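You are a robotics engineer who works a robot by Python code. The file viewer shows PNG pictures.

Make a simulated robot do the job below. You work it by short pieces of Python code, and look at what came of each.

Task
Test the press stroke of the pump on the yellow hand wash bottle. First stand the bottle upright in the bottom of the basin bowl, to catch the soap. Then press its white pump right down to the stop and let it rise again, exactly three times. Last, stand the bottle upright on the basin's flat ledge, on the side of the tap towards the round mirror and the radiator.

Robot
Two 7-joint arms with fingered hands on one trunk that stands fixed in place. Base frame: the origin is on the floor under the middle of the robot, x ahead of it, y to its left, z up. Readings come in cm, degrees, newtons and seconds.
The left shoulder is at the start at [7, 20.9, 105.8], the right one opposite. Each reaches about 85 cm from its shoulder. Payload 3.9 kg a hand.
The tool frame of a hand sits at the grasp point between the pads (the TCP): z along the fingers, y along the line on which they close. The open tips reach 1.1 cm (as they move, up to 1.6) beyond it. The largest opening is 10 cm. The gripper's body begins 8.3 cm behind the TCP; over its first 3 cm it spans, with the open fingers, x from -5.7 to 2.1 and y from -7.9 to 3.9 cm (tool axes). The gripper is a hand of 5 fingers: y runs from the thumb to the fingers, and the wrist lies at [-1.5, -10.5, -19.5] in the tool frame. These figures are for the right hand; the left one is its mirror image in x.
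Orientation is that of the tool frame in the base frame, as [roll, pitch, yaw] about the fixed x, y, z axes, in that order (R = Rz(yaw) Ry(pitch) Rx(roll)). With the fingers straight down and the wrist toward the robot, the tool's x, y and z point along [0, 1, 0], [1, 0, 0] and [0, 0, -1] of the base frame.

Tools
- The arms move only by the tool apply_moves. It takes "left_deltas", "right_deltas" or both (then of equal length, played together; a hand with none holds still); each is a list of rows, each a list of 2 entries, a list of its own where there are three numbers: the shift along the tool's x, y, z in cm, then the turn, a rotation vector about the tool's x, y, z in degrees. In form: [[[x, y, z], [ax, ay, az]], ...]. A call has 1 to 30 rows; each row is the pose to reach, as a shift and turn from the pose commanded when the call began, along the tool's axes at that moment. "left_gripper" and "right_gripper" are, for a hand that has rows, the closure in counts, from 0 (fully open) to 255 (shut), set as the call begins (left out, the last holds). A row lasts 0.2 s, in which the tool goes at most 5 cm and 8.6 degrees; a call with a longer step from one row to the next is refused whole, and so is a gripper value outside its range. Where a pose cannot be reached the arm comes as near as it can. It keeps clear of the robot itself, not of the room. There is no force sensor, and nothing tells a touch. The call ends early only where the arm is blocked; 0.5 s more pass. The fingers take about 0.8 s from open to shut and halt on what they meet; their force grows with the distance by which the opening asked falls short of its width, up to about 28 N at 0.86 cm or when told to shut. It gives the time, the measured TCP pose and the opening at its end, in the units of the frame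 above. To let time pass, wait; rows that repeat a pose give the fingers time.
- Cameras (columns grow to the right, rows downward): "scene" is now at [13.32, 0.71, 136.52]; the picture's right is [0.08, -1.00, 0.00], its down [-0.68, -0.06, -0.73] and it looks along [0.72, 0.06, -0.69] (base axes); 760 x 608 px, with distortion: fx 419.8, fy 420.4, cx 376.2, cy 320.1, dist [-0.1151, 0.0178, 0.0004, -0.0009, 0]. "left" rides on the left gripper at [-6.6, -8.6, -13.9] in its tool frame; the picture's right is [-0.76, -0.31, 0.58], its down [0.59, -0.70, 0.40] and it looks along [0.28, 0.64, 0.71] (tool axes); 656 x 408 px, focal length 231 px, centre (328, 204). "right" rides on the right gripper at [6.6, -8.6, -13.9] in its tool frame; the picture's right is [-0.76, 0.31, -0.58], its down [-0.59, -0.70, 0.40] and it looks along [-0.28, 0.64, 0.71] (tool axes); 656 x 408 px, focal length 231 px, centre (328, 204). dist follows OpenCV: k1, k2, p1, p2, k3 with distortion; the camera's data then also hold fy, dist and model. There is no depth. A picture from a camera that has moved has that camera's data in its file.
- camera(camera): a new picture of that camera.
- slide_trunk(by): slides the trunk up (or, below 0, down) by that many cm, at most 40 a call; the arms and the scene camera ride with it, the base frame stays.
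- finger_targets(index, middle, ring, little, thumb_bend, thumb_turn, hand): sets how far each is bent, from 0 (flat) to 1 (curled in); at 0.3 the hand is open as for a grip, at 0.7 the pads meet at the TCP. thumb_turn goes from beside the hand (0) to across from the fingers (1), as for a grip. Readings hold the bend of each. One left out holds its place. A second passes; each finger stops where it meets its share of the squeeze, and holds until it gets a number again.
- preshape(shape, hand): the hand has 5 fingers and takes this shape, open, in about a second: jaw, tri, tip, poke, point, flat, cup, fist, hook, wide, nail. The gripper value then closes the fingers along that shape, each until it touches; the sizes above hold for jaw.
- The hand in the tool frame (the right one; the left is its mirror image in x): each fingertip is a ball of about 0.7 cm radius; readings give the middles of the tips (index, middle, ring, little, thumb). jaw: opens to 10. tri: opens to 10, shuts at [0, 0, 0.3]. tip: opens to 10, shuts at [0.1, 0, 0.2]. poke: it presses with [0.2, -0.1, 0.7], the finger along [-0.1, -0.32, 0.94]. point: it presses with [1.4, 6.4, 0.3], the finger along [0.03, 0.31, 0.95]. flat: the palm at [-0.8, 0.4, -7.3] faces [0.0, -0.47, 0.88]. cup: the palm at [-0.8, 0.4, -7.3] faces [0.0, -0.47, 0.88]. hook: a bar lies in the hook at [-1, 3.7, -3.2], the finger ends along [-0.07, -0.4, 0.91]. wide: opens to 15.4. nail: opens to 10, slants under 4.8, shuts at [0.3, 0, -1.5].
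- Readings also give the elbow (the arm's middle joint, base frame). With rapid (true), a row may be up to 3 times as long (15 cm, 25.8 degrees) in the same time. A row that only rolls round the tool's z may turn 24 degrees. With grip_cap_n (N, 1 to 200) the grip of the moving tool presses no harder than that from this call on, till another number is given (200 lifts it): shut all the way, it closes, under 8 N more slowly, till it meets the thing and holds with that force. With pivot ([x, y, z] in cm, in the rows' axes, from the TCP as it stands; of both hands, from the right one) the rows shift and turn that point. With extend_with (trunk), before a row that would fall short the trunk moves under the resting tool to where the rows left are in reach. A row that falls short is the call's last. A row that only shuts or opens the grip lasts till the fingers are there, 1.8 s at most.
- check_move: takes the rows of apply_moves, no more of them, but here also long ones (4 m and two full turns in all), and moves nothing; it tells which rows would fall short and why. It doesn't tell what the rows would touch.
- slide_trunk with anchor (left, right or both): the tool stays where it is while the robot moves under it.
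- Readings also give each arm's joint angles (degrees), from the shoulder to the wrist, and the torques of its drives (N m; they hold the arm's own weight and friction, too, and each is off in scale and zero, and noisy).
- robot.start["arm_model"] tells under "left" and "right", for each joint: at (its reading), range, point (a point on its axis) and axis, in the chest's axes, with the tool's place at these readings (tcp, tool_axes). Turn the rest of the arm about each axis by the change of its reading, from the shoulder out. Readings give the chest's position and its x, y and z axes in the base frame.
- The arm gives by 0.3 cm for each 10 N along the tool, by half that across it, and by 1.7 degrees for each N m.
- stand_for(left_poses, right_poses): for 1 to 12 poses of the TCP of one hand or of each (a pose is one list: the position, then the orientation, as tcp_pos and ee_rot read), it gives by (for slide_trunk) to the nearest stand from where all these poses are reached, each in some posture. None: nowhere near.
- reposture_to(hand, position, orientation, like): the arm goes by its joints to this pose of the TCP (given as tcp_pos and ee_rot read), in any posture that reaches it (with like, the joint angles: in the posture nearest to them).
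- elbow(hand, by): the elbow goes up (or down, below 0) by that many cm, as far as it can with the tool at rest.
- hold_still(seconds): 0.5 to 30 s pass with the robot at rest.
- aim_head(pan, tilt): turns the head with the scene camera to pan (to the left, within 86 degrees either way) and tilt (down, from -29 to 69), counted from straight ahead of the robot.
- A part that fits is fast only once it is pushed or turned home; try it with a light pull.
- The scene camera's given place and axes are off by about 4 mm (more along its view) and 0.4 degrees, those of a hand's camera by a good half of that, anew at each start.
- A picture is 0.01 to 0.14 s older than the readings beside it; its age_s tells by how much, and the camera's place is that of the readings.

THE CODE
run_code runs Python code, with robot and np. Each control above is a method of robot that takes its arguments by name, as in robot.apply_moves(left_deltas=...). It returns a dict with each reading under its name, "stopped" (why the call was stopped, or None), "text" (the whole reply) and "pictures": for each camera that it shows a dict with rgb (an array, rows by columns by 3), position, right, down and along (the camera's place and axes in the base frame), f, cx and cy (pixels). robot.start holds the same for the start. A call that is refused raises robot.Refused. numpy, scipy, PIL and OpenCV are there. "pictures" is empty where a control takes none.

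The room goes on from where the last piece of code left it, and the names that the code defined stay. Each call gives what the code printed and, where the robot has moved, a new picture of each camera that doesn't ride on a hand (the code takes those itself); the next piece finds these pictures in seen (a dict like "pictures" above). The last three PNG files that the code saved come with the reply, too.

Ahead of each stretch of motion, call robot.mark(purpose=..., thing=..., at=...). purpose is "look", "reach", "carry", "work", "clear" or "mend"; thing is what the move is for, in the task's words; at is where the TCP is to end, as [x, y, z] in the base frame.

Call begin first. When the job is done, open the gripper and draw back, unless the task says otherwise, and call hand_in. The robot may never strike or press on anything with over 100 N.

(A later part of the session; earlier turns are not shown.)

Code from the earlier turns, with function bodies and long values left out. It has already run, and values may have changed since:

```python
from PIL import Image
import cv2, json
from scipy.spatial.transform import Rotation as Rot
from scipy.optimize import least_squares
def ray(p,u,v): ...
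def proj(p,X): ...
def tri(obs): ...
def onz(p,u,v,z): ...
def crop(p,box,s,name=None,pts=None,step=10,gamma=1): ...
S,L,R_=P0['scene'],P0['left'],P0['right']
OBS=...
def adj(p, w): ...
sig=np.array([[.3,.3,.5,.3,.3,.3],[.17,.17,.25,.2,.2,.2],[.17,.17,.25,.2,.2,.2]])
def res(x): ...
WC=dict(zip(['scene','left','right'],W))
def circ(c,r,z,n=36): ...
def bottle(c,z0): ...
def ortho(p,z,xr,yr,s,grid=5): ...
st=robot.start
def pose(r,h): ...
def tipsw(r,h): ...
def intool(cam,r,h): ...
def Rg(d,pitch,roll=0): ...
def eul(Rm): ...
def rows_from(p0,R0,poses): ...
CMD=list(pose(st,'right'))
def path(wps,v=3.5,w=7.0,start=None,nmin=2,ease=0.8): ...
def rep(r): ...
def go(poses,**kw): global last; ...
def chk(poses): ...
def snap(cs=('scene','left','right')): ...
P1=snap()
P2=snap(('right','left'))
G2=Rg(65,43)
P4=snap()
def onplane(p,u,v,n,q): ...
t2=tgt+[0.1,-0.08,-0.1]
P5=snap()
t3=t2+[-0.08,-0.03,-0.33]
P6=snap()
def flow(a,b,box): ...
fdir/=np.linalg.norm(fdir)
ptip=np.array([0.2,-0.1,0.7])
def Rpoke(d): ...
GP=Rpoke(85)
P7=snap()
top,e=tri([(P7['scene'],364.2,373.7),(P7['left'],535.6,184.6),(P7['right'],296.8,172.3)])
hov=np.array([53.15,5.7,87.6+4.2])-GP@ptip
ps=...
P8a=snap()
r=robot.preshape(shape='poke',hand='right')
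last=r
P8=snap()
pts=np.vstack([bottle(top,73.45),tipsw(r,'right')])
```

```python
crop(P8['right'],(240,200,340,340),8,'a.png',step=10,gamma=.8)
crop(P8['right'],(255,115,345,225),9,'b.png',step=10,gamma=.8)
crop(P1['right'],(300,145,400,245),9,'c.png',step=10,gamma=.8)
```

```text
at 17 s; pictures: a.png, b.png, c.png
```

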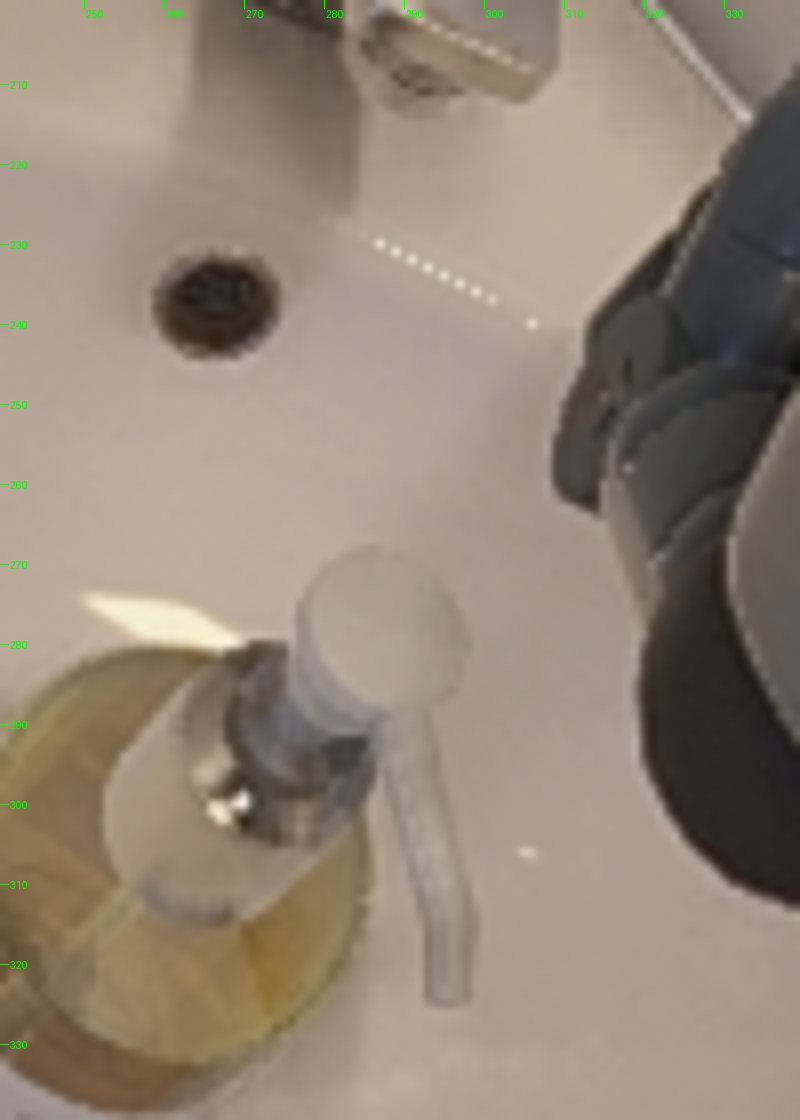

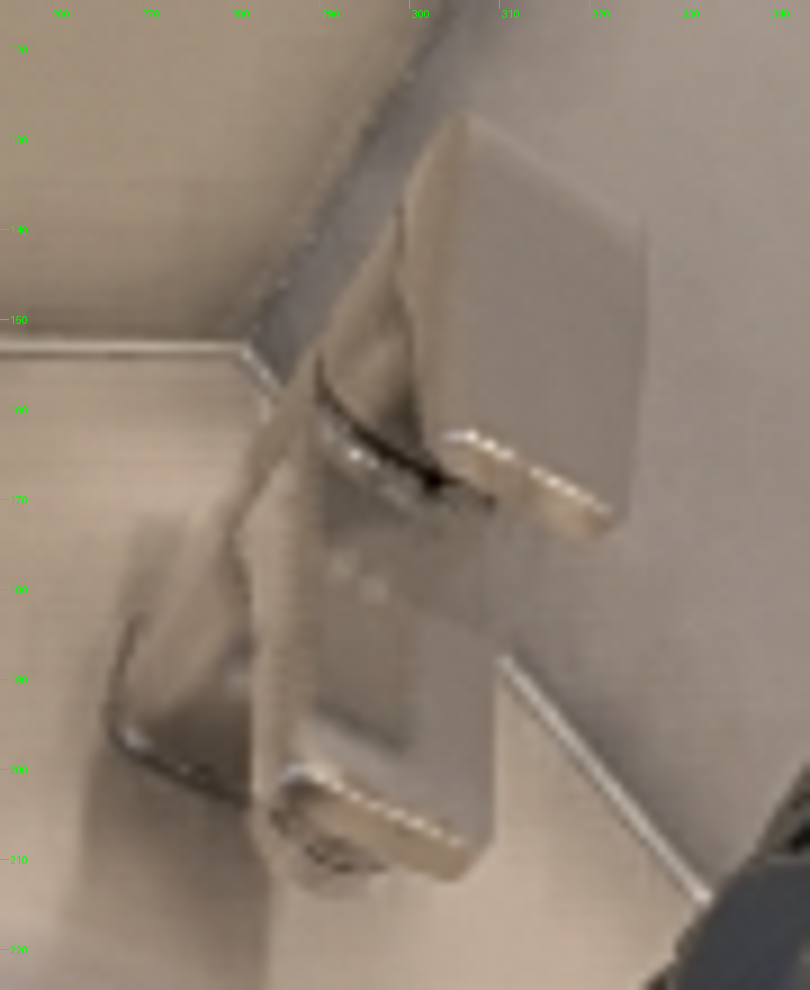

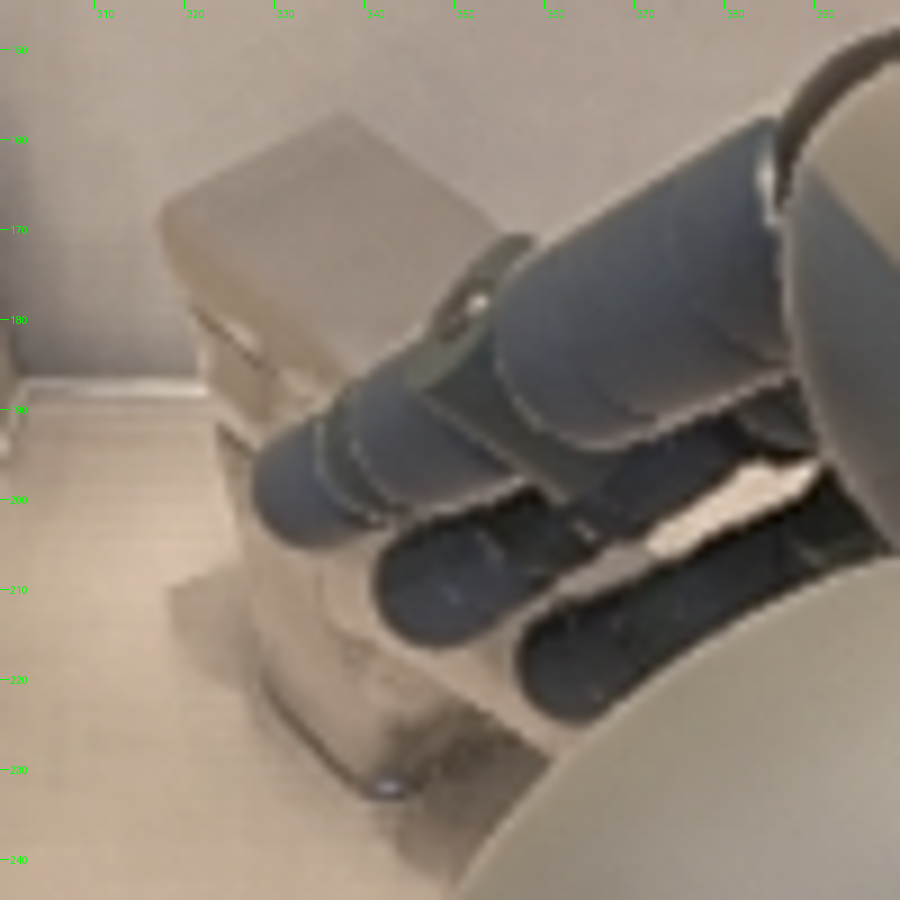

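```python
def unadj(p,w):
    q=dict(p);M2=np.stack([p['right'],p['down'],p['along']],1);M=M2@Rot.from_rotvec(np.radians(w[3:6])).as_matrix().T
    q['position']=p['position']-M@w[:3];q['right'],q['down'],q['along']=M.T;return q
V={'S0':(0,S),'L0':(1,L),'R0':(2,R_)}
for k,P in {'1':P1,'2':P2,'7':P7,'8':P8}.items():
    V['R'+k]=(2,unadj(P['right'],WC['right']))
V['S7']=(0,unadj(P7['scene'],WC['scene']));V['L7']=(1,unadj(P7['left'],WC['left']))
O={n:[(['S0','L0','R0'][c],u,v) for c,u,v in o] for n,o in OBS.items() if n not in('tileR',)}
O['pump']+=[('R1',242.2,227.6),('R2',302.5,173.3)]
O['drain']+=[('R1',429.6,335.2)]
O['overflow']+=[('R8',266.4,237.4),('S7',362.3,355.6),('L7',490.4,168.1)]
O['corner']=[('L0',431.6,118.9),('R1',301.6,187.3),('R2',331.5,163.0),('R8',281.6,153.2)]
O['levBL']+=[('R1',317.6,167.8),('R2',370.8,122),('R8',306,127.3)]
O['levBR']+=[('R1',337.7,157.2),('R2',396.5,111),('R8',326.3,140.5)]
O['pump2']=[('S7',364.2,373.7),('L7',535.6,184.6),('R7',297.0,172.0),('R8',287.8,277.9)]
def BA(V,O,extra=None):
    vn=list(V);pn=list(O)
    X0=np.array([tri([(V[c][1],u,v) for c,u,v in O[n]])[0] for n in pn])
    def unpack(x):
        W=x[:18].reshape(3,6);D=x[18:18+6*len(vn)].reshape(-1,6);X=x[18+6*len(vn):].reshape(-1,3)
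        return W,D,X,{k:adj(V[k][1],W[V[k][0]]+D[i]) for i,k in enumerate(vn)}
    def res(x):
        W,D,X,cs=unpack(x);r=[(W/sig).ravel(),(D/np.array([.07,.07,.07,.08,.08,.08])).ravel()]
        for i,n in enumerate(pn):
            for c,u,v in O[n]: r.append((proj(cs[c],X[i])[0]-[u,v])/(0.4 if n[:4] in('pump','drai','over') else 0.8))
        if extra: r.append(extra(W))
        return np.concatenate(r)
    o=least_squares(res,np.r_[np.zeros(18+6*len(vn)),X0.ravel()],loss='soft_l1')
    W,D,X,cs=unpack(o.x);return W,dict(zip(vn,D)),dict(zip(pn,X)),cs
# fingertips in the right camera (tool frame)
Cnom=intool(R_,st,'right')
def ex(W):
    c=adj(Cnom,W[2]);return ((proj(c,np.array([[0.6,4.97,0.24],[-1.1,5.07,0.38],[-2.75,5.07,0.14]]))-[[334.3,198.3],[348.2,209.2],[364,218]])/1.0).ravel()
W2,D2,X2,cs=BA(V,O,ex)
print(W2.round(2));print({k:v.round(2).tolist() for k,v in D2.items()})
for n in X2: print(n,X2[n].round(2),[np.abs(proj(cs[c],X2[n])[0]-[u,v]).max().round(1) for c,u,v in O[n]])
print(ex(W2).round(1))
# pump top in the tool frame of the present pose, through the hand camera
c8=cs['R8'];M8=np.stack([c8[k] for k in('right','down','along')],1);ct=adj(Cnom,W2[2]);Mt=np.stack([ct[k] for k in('right','down','along')],1)
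pt=ct['position']+Mt@M8.T@(X2['pump2']-c8['position']);print('tool',pt.round(2),'cmd frame',(CMD[0]+CMD[1]@pt).round(2),'tip',(CMD[0]+CMD[1]@[.19,.03,.7]).round(2))
```

```text
[[ 0.03  0.02 -0.41  0.    0.17  0.03]
 [-0.01  0.05  0.12  0.09 -0.17  0.23]
 [-0.02  0.19  0.1  -0.13 -0.18 -0.15]]
{'S0': [0.0, 0.0, -0.01, -0.01, 0.01, 0.0], 'L0': [0.0, -0.02, -0.0, 0.03, -0.01, 0.0], 'R0': [-0.0, 0.01, 0.02, -0.02, 0.0, 0.0], 'R1': [-0.03, 0.0, -0.03, -0.01, -0.0, 0.01], 'R2': [0.03, 0.01, 0.01, 0.0, 0.0, -0.01], 'R7': [0.02, -0.0, 0.0, 0.0, 0.01, 0.0], 'R8': [0.01, -0.03, 0.0, 0.02, -0.02, -0.02], 'S7': [-0.0, -0.0, -0.0, 0.01, -0.0, 0.0], 'L7': [-0.01, 0.03, 0.01, -0.02, -0.01, 0.02]}
drain [53.16  5.46 72.28] [np.float64(0.1), np.float64(0.2), np.float64(0.1), np.float64(0.0)]
overflow [63.76  7.27 79.46] [np.float64(0.0), np.float64(0.3), np.float64(0.1), np.float64(0.1), np.float64(0.2), np.float64(0.2)]
pump [63.03 20.57 96.7 ] [np.float64(0.1), np.float64(0.2), np.float64(0.1), np.float64(0.2), np.float64(0.1)]
nozzle [59.62 19.87 96.2 ] [np.float64(0.3), np.float64(0.1), np.float64(0.2)]
labelTR [61.25 18.53 90.28] [np.float64(0.1), np.float64(0.1), np.float64(0.1)]
cornerL [57.18 30.3  82.24] [np.float64(0.6), np.float64(0.9), np.float64(0.1)]
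cornerR [ 63.31 -14.28  82.13] [np.float64(0.2), np.float64(0.1), np.float64(0.3)]
tileL [ 57.69  30.86 112.38] [np.float64(0.2), np.float64(0.2)]
levBL [71.99 10.27 92.83] [np.float64(0.1), np.float64(0.5), np.float64(0.4), np.float64(0.1), np.float64(0.2), np.float64(0.5)]
levBR [72.24  6.97 92.88] [np.float64(0.5), np.float64(0.6), np.float64(0.6), np.float64(0.8), np.float64(0.7), np.float64(0.4)]
levFL [64.36  9.01 91.66] [np.float64(0.3), np.float64(0.5), np.float64(0.2)]
levFR [64.55  6.22 91.74] [np.float64(0.4), np.float64(0.3), np.float64(0.6)]
spFL [61.44  8.64 88.08] [np.float64(0.4), np.float64(0.3), np.float64(0.2)]
spFR [61.71  5.78 88.11] [np.float64(0.3), np.float64(0.1), np.float64(0.4)]
corner [82.85 11.05 82.11] [np.float64(0.5), np.float64(0.2), np.float64(0.2), np.float64(0.4)]
pump2 [53.23  5.7  87.16] [np.float64(0.1), np.float64(0.4), np.float64(0.0), np.float64(0.2)]
[ 0.4 -0.1 -0.1  0.1 -1.1  0.8]
tool [-0.34 -1.34  5.08] cmd frame [53.38  5.61 87.22] tip [53.27  5.68 91.84]
at 17 s; pictures: none, as the robot has not moved
```

```python
WC=dict(zip(['scene','left','right'],W2))
H=CMD[0]+[0.04,-0.02,0];ZT=CMD[0][2]-4.62   # TCP height at first touch
def at(depth): return (np.array([H[0],H[1],ZT-depth]),GP)
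robot.mark(purpose='work',thing='white pump, first press',at=at(1.6)[0].round(1).tolist())
r=go([at(-3.6),at(-2.1),at(-0.9),at(-0.2),at(0.3),at(0.7),at(1.0)])
Q1=snap(('right','left'))
crop(Q1['right'],(220,200,360,350),8,'a.png',step=10,gamma=.8)
crop(Q1['left'],(490,150,590,250),8,'b.png',step=10,gamma=.8)
```

```text
t 18.6 stopped None tcp [53.18  5.54 87.24] err [0.14 0.12 0.39] rot err [ 0.43 -0.33  0.02]
width 0.0 bend [0.72, 0.91, 0.93, 0.95, 1.0, 1.0] tips [[0.3, 0.16, 0.01], [-0.84, -1.13, -3.26], [-2.42, -1.65, -4.08], [-3.56, -1.54, -4.79], [0.7, -0.26, -3.91]]
elbow [31.39, -23.98, 121.04] q [125.5, 10.6, 54.0, 115.3, 29.1, 78.7, -75.2] tau [7.78, -0.56, 3.66, -1.34, 0.18, -0.19, 0.06] chest [-0.06, -0.04, 105.94]
at 19 s; pictures: scene, a.png, b.png
```

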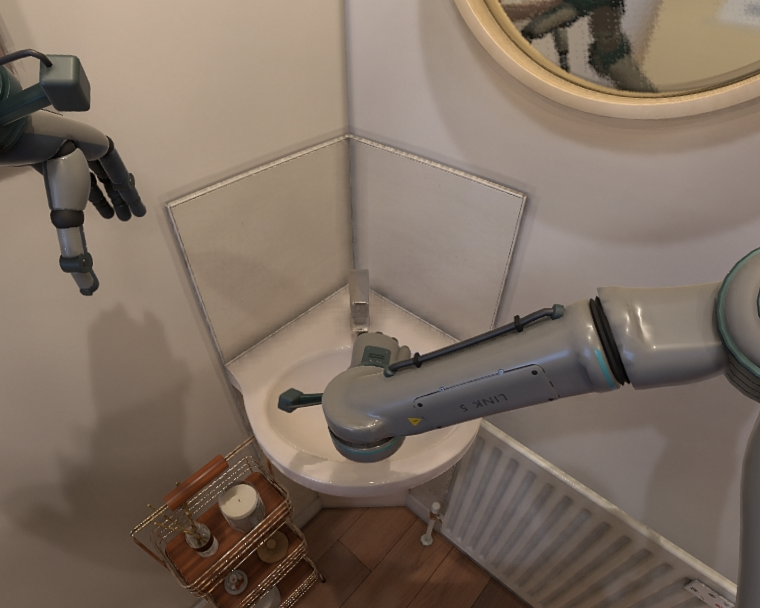

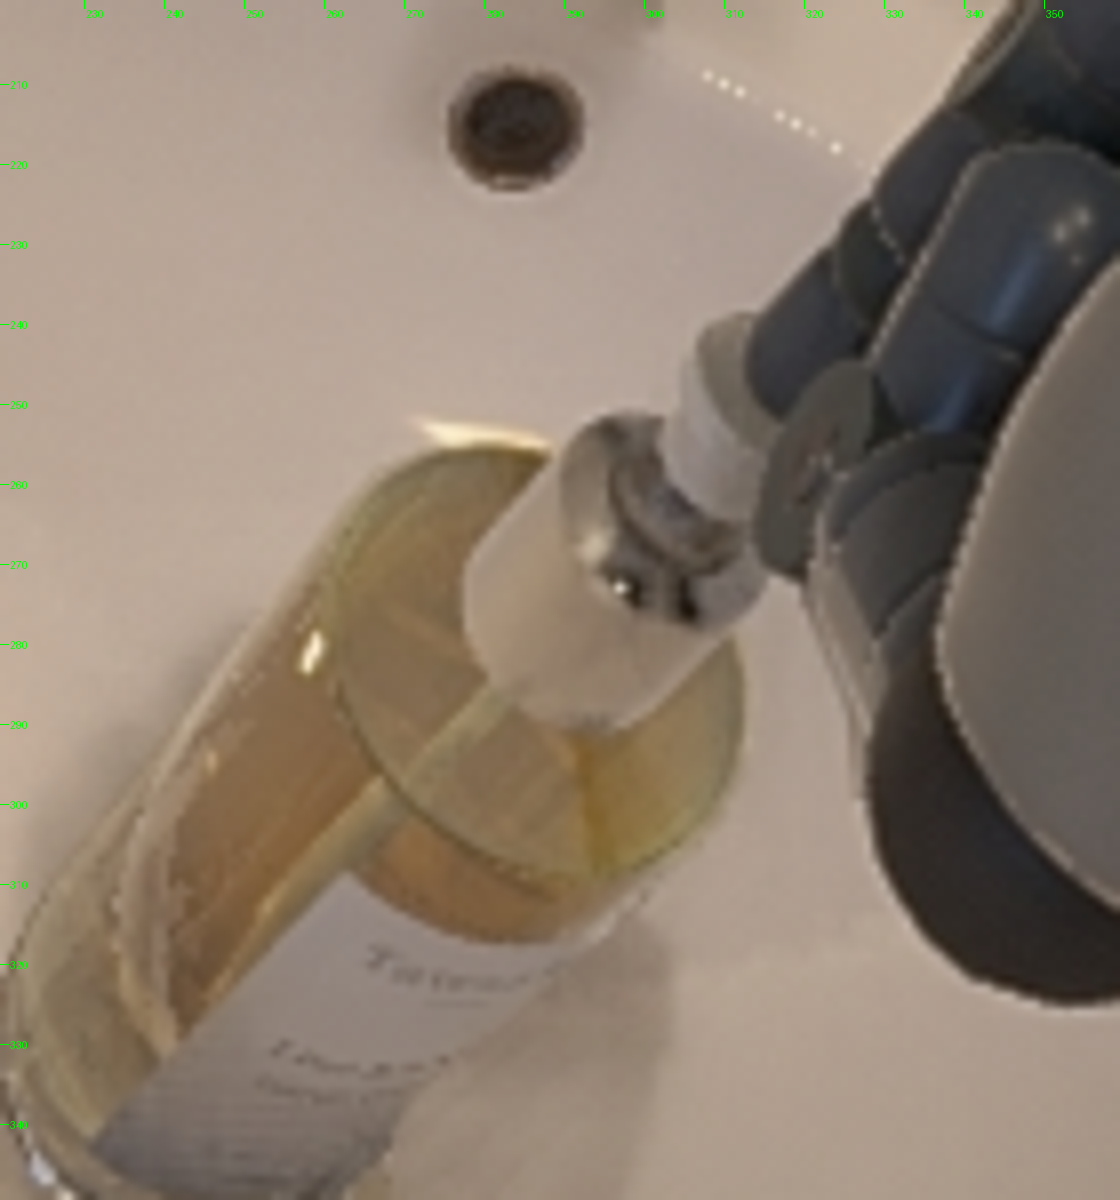

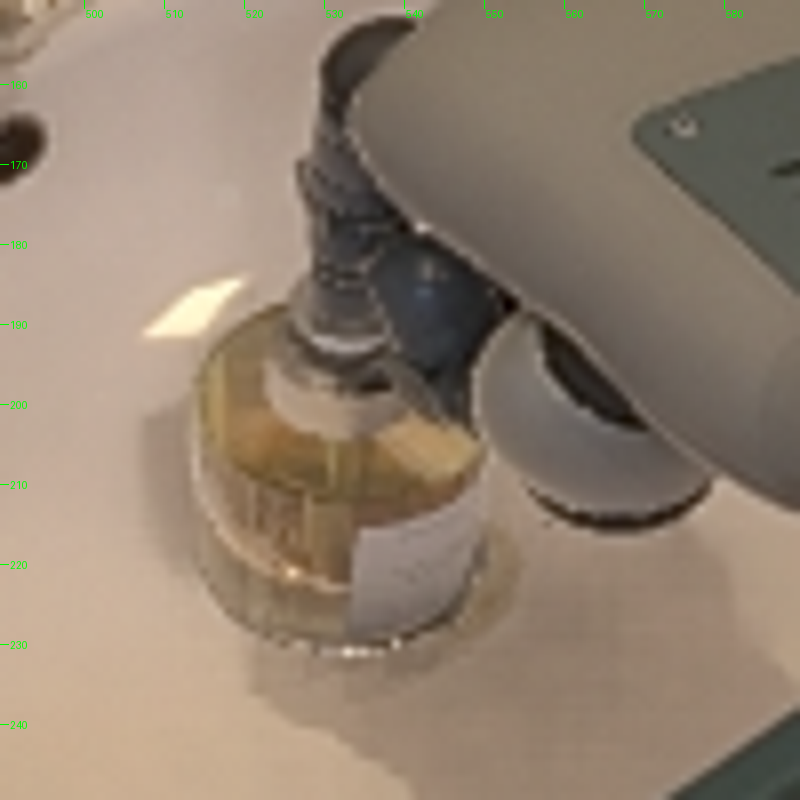

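```python
AM=robot.start['arm_model']['right']
def fk(q):
    Rm=np.eye(3);t=np.zeros(3);ax=[];pt=[]
    for i in range(7):
        a=Rm@np.array(AM['axis'][i]);c=Rm@np.array(AM['point'][i])+t;ax.append(a);pt.append(c)
        Q=Rot.from_rotvec(a/np.linalg.norm(a)*np.radians(q[i]-AM['at'][i])).as_matrix();Rm=Q@Rm;t=Q@(t-c)+c
    tcp=Rm@np.array(AM['tcp'])+t
    J=np.array([np.cross(a,tcp-c) for a,c in zip(ax,pt)])/100
    return tcp,J,pt
tau0=np.array([12.05,1.93,6.22,-4.07,-0.87,0.13,0.13])
def force(r):
    _,J,_=fk(r['right_joint angles']);w=np.array([1,1,1,1,4,4,4.])
    return np.linalg.lstsq(J*w[:,None],-(np.array(r['right_joint torques'])-tau0)*w,rcond=None)[0].round(1)
print(force(last))
r=go([at(1.35),at(1.65)]);print(force(r))
Q2=snap(('right','left'))
print('collar',flow(Q1['right'],Q2['right'],(275,255,300,292)),'head',flow(Q1['right'],Q2['right'],(303,237,320,256)))
crop(Q2['right'],(220,200,360,350),8,'a.png',step=10,gamma=.8)
crop(Q2['left'],(490,150,590,250),8,'b.png',step=10,gamma=.8)
```

```text
[ 0.4 -1.2  9.3]
t 20.0 stopped None tcp [53.03  5.53 86.95] err [-0.01  0.11  0.75] rot err [ 0.09 -0.8   0.07]
width 0.0 bend [0.72, 0.91, 0.93, 0.95, 1.0, 1.0] tips [[0.3, 0.16, 0.01], [-0.84, -1.13, -3.26], [-2.42, -1.65, -4.08], [-3.56, -1.54, -4.79], [0.63, -0.35, -3.9]]
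elbow [31.66, -23.66, 121.05] q [125.2, 10.0, 53.5, 115.2, 28.2, 78.9, -74.5] tau [6.07, -1.27, 2.31, 0.39, 0.7, -0.49, -0.03] chest [-0.09, -0.06, 105.95]
[ 1.1 -1.8 13.5]
collar (array([ 1.77, -2.6 ]), 0.894) head (array([-0.07, -0.32]), 0.98)
at 21 s; pictures: scene, a.png, b.png
```

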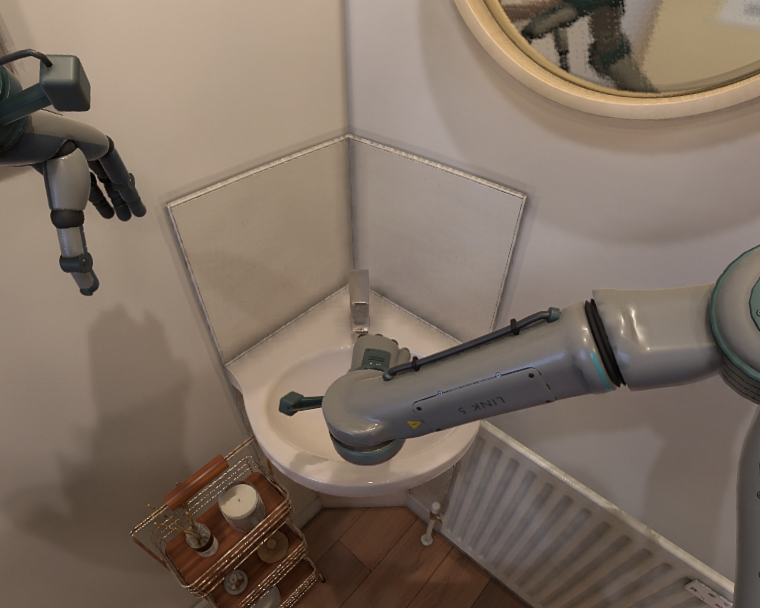

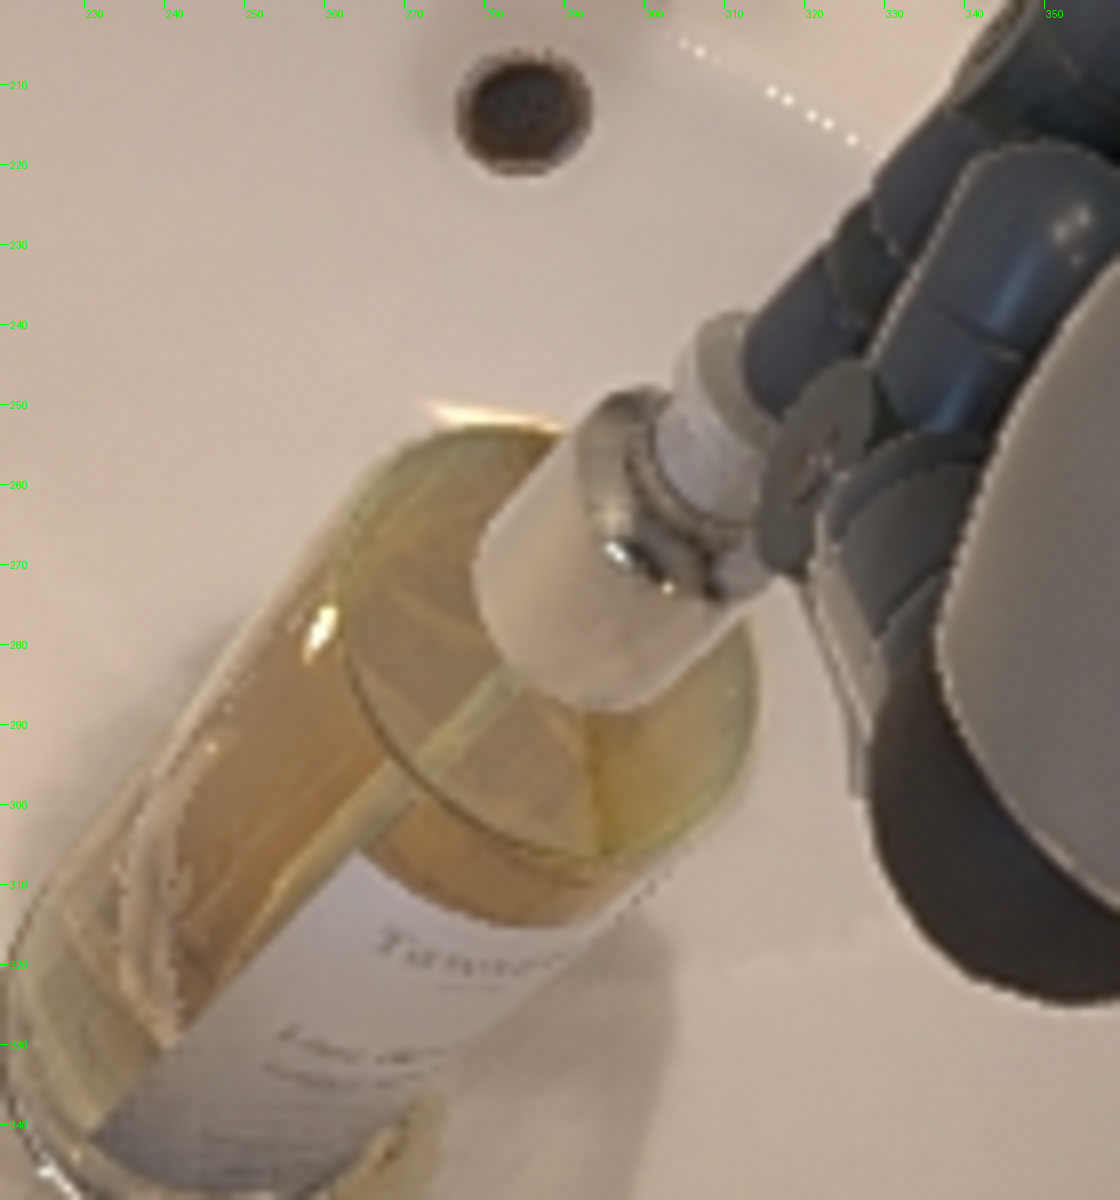

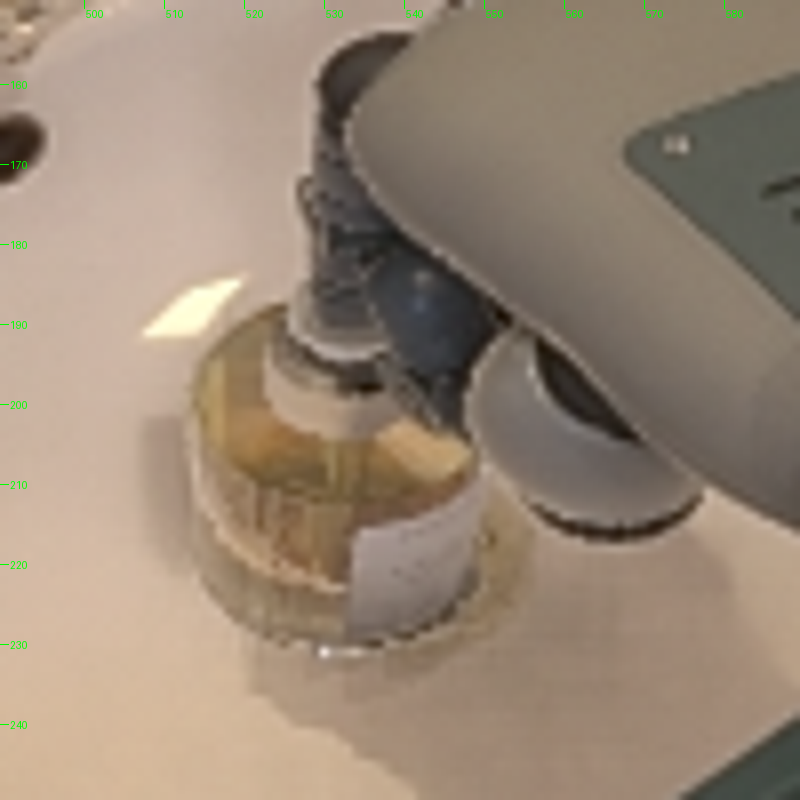

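```python
r=go([at(2.15)]);print(force(r))
Q3=snap(('right','left'))
print('collar',flow(Q2['right'],Q3['right'],(276,262,298,290)),'shoulder',flow(Q2['right'],Q3['right'],(258,280,300,320)),'head',flow(Q2['right'],Q3['right'],(303,237,320,256)))
ims=[np.array(crop(Q['right'],(270,230,330,300),8,step=10,gamma=.8)) for Q in (Q1,Q2,Q3)]
Image.fromarray(np.hstack(ims)).save('a.png')
crop(Q3['left'],(490,150,590,250),8,'b.png',step=10,gamma=.8)
```

```text
t 22.0 stopped None tcp [53.24  5.51 86.94] err [0.2  0.09 1.24] rot err [ 0.17 -1.11  0.03]
width 0.0 bend [0.73, 0.91, 0.93, 0.95, 1.0, 1.0] tips [[0.34, 0.16, 0.02], [-0.84, -1.13, -3.26], [-2.42, -1.65, -4.08], [-3.56, -1.54, -4.79], [0.63, -0.35, -3.9]]
elbow [31.45, -23.66, 120.84] q [125.1, 9.9, 53.2, 115.2, 27.6, 78.9, -74.1] tau [2.49, -1.83, 0.3, 3.0, 1.96, -0.55, -0.21] chest [-0.19, 0.02, 105.89]
[ 3.8 -0.3 19.9]
collar (array([-0.3 ,  1.61]), 0.911) shoulder (array([-0.1 ,  1.59]), 0.966) head (array([-0.13,  1.12]), 0.991)
at 22 s; pictures: scene, a.png, b.png
```

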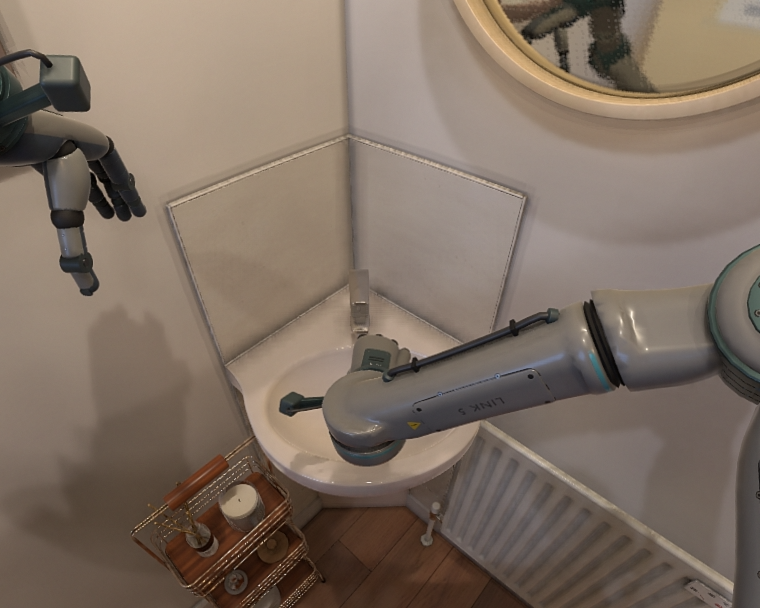

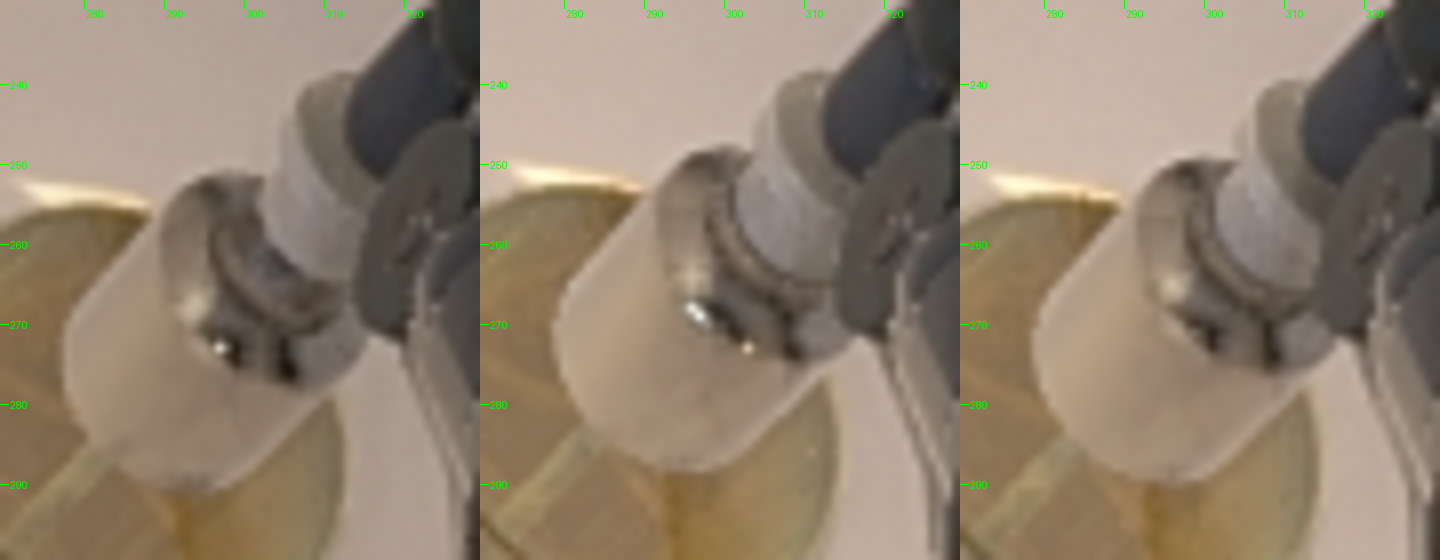

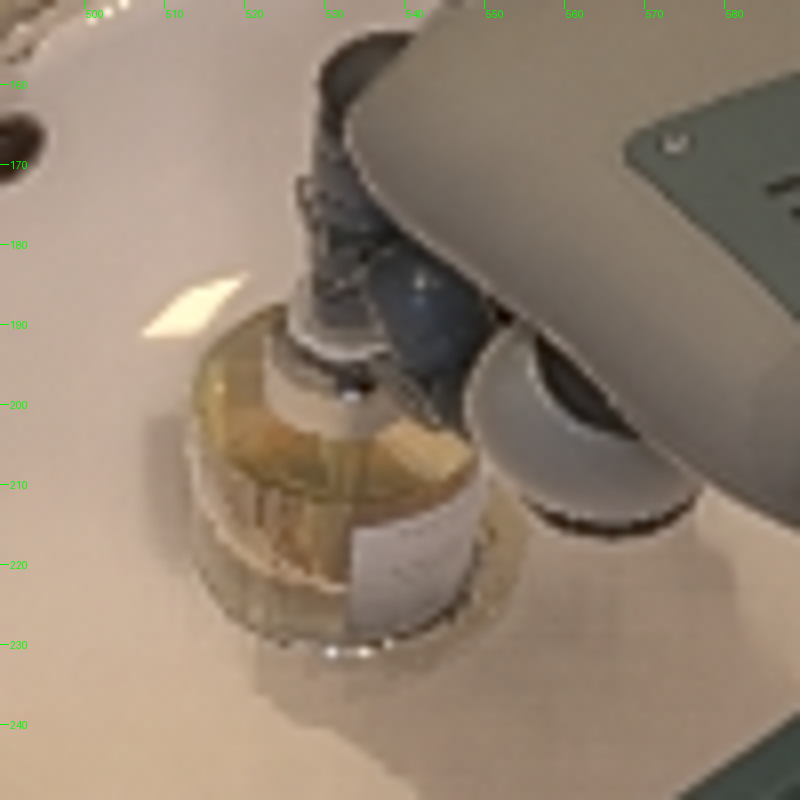

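```python
r=go([at(1.4),at(0.5),at(-0.3),at(-0.7)]);print(force(r))
U1=snap(('right','left'))
top2=X2['pump2']
def pumpm(c,z): return np.vstack([circ(c,.9,z,18),circ(c,1.2,z-2.75,18)])
crop(U1['right'],(240,200,360,330),8,'a.png',pumpm(top2,top2[2]),step=10,gamma=.8)
crop(U1['left'],(490,150,590,250),8,'b.png',pumpm(top2,top2[2]),step=10,gamma=.8)
```

```text
t 23.1 stopped None tcp [53.12  5.42 88.45] err [ 0.08 -0.   -0.1 ] rot err [-0.25  0.02  0.15]
width 0.0 bend [0.73, 0.91, 0.93, 0.95, 1.0, 1.0] tips [[0.34, 0.16, 0.02], [-0.84, -1.13, -3.26], [-2.42, -1.65, -4.08], [-3.56, -1.54, -4.79], [0.63, -0.35, -3.9]]
elbow [30.88, -23.94, 122.36] q [127.2, 11.2, 54.7, 115.5, 31.5, 78.3, -77.1] tau [11.76, 2.17, 6.31, -3.87, -0.9, 0.14, 0.1] chest [0.02, 0.08, 105.78]
[0.  0.  0.1]
at 23 s; pictures: scene, a.png, b.png
```

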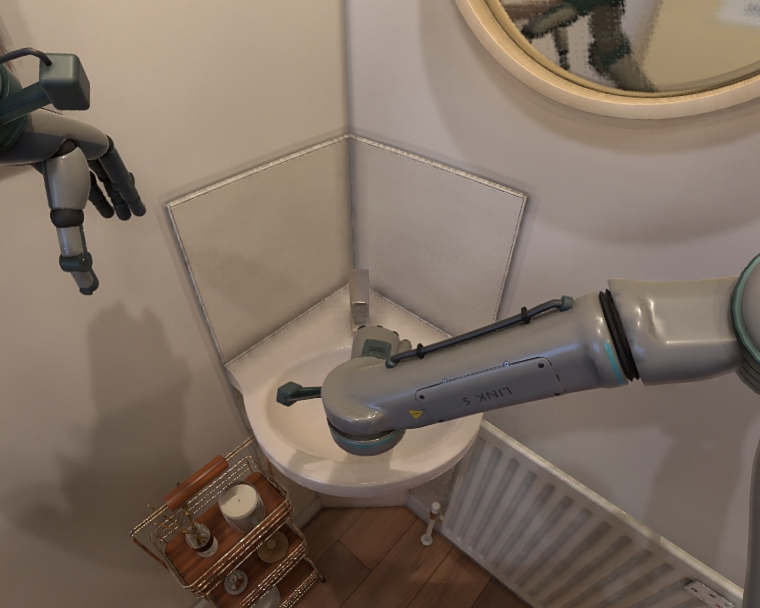

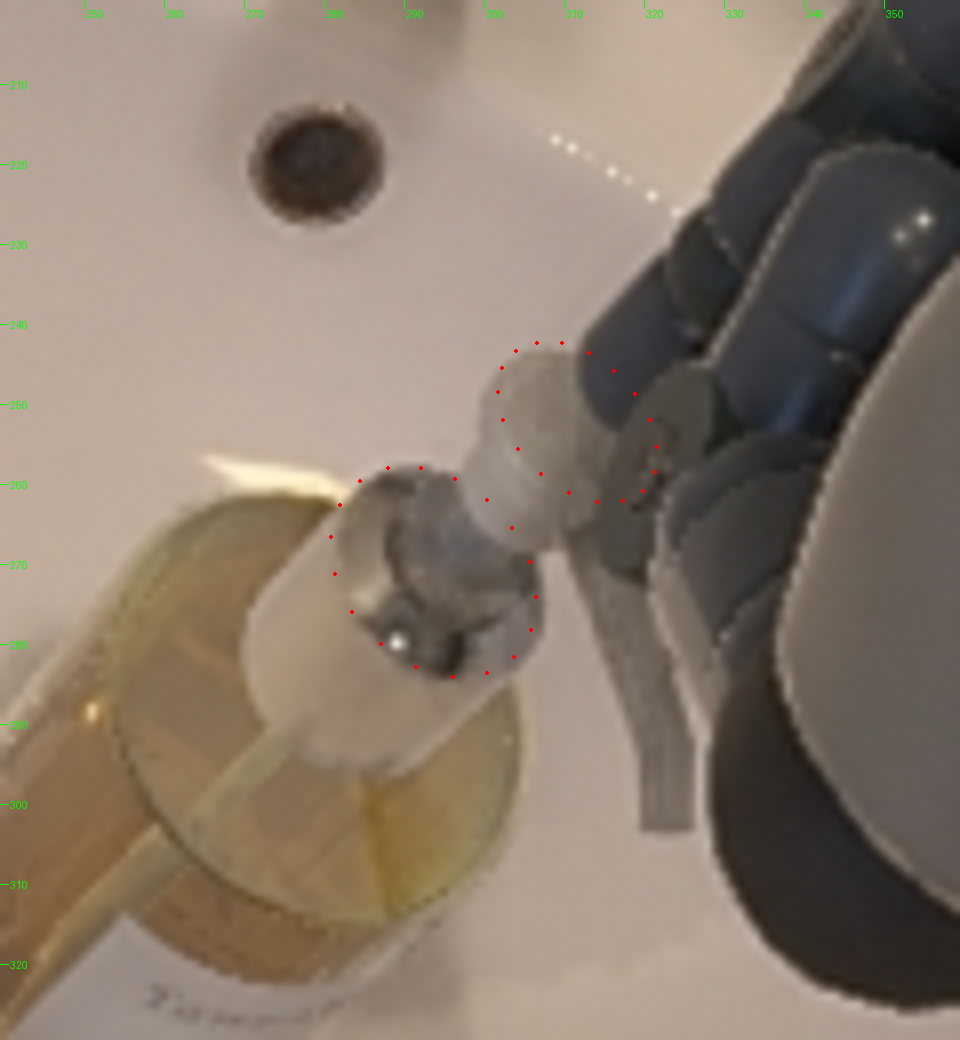

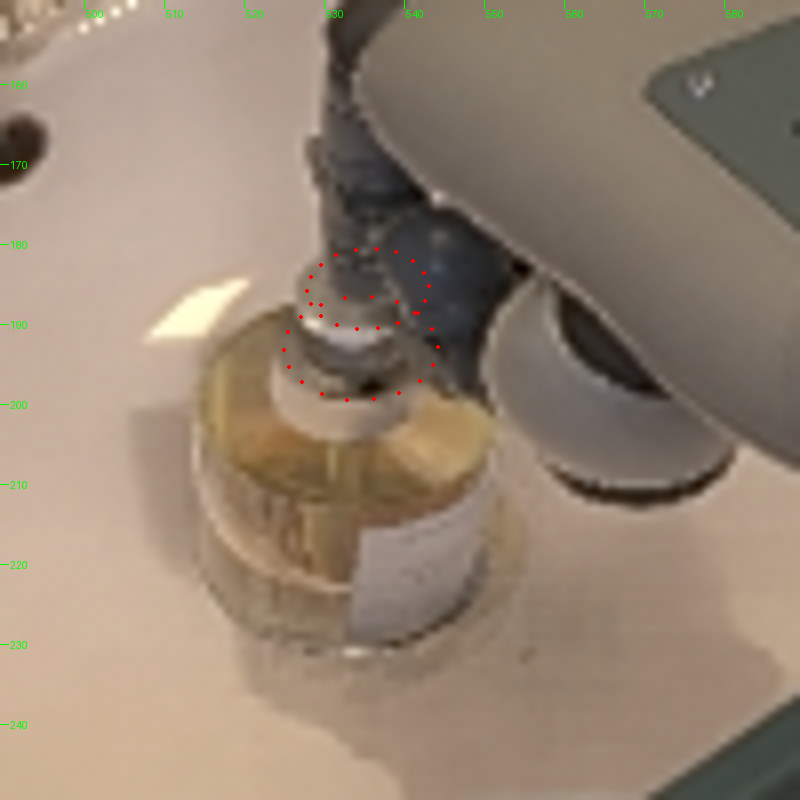

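```python
robot.mark(purpose='work',thing='white pump, second press',at=at(2.15)[0].round(1).tolist())
r=go([at(-0.1),at(0.6),at(1.3),at(1.85),at(2.15)]);print(force(r))
Q4=snap(('right',))
z=r['right_tcp_pos'][2]
if z<87.15 and force(r)[2]>15 and not r['stopped']:
    r=go([at(1.4),at(0.5),at(-0.3),at(-0.7)]);print(force(r))
U2=snap(('right','left'))
ims=[np.array(crop(Q['right'],(265,230,335,310),7,step=10,gamma=.8)) for Q in (Q3,Q4,U2)]
Image.fromarray(np.hstack(ims)).save('a.png')
crop(U2['left'],(490,150,590,250),8,'b.png',pumpm(top2,top2[2]),step=10,gamma=.8)
```

```text
t 24.2 stopped None tcp [53.08  5.55 86.86] err [0.04 0.13 1.16] rot err [ 0.28 -1.02  0.14]
width 0.0 bend [0.72, 0.91, 0.93, 0.95, 1.0, 1.0] tips [[0.2, 0.34, 0.11], [-0.84, -1.13, -3.26], [-2.42, -1.65, -4.08], [-3.56, -1.54, -4.79], [0.63, -0.35, -3.9]]
elbow [31.41, -23.4, 121.28] q [125.4, 9.6, 53.1, 115.3, 28.0, 78.7, -73.7] tau [2.17, -2.03, -0.48, 1.27, 1.64, -0.46, -0.15] chest [-0.29, -0.11, 105.89]
[-1.4 -1.2 22.4]
t 26.1 stopped None tcp [53.18  5.42 88.58] err [ 0.14 -0.    0.03] rot err [-0.16 -0.09  0.24]
width 0.0 bend [0.73, 0.91, 0.93, 0.95, 1.0, 1.0] tips [[0.28, 0.04, -0.07], [-0.84, -1.13, -3.26], [-2.42, -1.65, -4.08], [-3.56, -1.54, -4.79], [0.63, -0.35, -3.9]]
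elbow [30.94, -24.35, 121.87] q [127.0, 11.6, 55.0, 115.7, 31.2, 78.7, -77.5] tau [11.83, 2.2, 6.14, -3.86, -0.95, 0.17, 0.15] chest [0.05, 0.1, 105.84]
[-0.3  0.1  0.1]
at 26 s; pictures: scene, a.png, b.png
```

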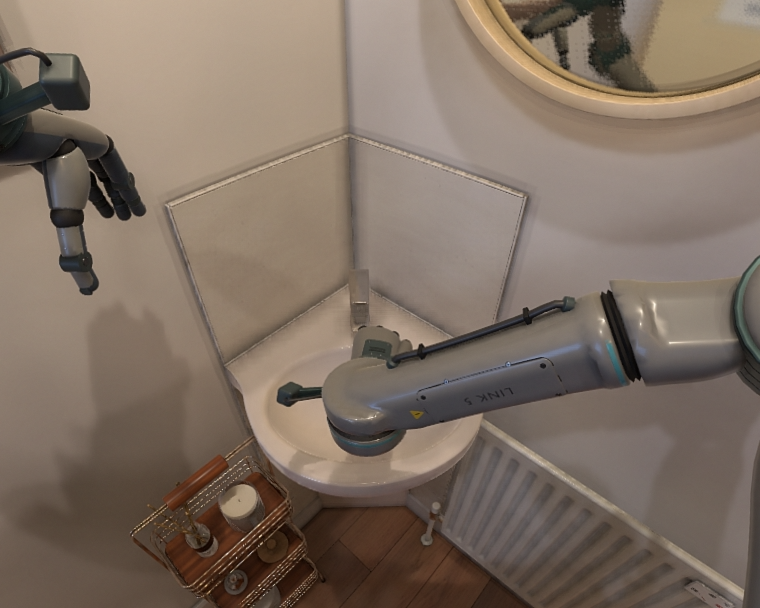

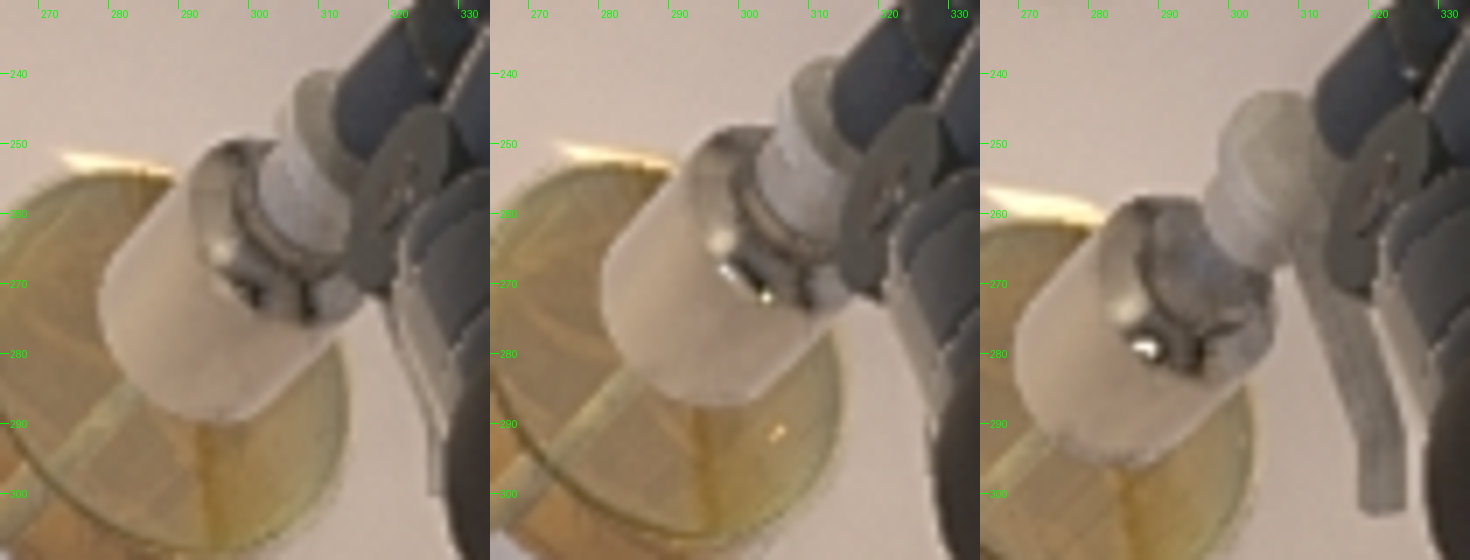

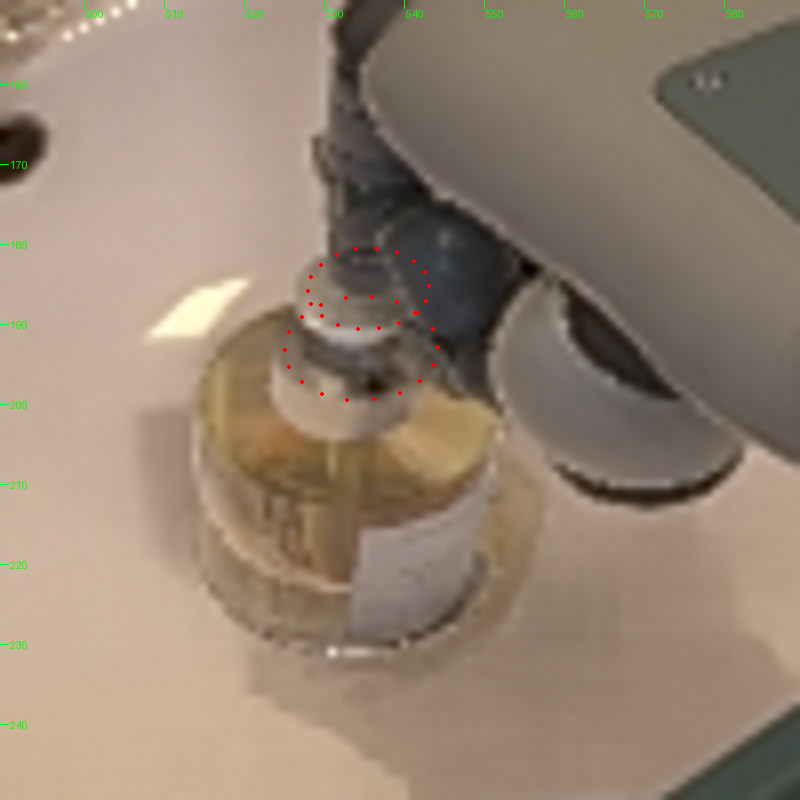

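```python
robot.mark(purpose='work',thing='white pump, third press',at=at(2.15)[0].round(1).tolist())
r=go([at(-0.1),at(0.6),at(1.3),at(1.85),at(2.15)]);print(force(r))
Q5=snap(('right',))
z=r['right_tcp_pos'][2]
if z<87.15 and force(r)[2]>15 and not r['stopped']:
    r=go([at(1.4),at(0.5),at(-0.4),at(-1.5),at(-2.6),at(-3.2)]);print(force(r))
U3=snap(('right','left'))
ims=[np.array(crop(Q['right'],(255,230,335,330),6,step=10,gamma=.8)) for Q in (Q4,Q5,U3)]
Image.fromarray(np.hstack(ims)).save('a.png')
ZL=82.15
i1=ortho(cs['L0'],ZL,(56,84),(-16,14),22,2);i2=ortho(cs['R0'],ZL,(56,84),(-16,14),22,2)
i3=ortho(cs['S0'],ZL,(56,84),(-16,14),22,2);i4=ortho(cs['R7'],ZL,(56,84),(-16,14),22,2)
Image.fromarray(np.vstack([np.hstack([np.array(i1),np.array(i2)]),np.hstack([np.array(i3),np.array(i4)])])).save('b.png')
crop(U3['right'],(190,220,340,390),6,'c.png',pumpm(top2,top2[2]),step=10,gamma=.8)
```

```text
t 27.9 stopped None tcp [53.12  5.42 87.  ] err [ 0.08 -0.    1.3 ] rot err [ 0.37 -1.12  0.03]
width 0.0 bend [0.72, 0.91, 0.93, 0.95, 1.0, 1.0] tips [[0.31, 0.14, 0.04], [-0.84, -1.13, -3.26], [-2.42, -1.65, -4.08], [-3.56, -1.54, -4.79], [0.63, -0.35, -3.9]]
elbow [31.75, -23.54, 121.1] q [125.0, 10.0, 53.2, 115.2, 27.6, 78.9, -74.1] tau [2.35, -1.84, -1.05, 1.36, 1.74, -0.48, -0.17] chest [-0.3, -0.0, 105.92]
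[-1.5 -1.  22.8]
t 30.1 stopped None tcp [53.09  5.46 91.03] err [ 0.05  0.04 -0.02] rot err [-0.16 -0.09  0.14]
width 0.0 bend [0.72, 0.91, 0.93, 0.95, 1.0, 1.0] tips [[0.31, 0.14, 0.04], [-0.84, -1.13, -3.26], [-2.42, -1.65, -4.08], [-3.56, -1.54, -4.79], [0.63, -0.35, -3.9]]
elbow [29.91, -24.57, 122.97] q [130.1, 12.6, 56.7, 115.7, 35.4, 78.2, -80.4] tau [11.66, 2.24, 6.22, -4.38, -0.94, 0.07, 0.1] chest [0.08, -0.06, 105.82]
[-1.2 -0.4  0.7]
at 30 s; pictures: scene, a.png, b.png, c.png
```

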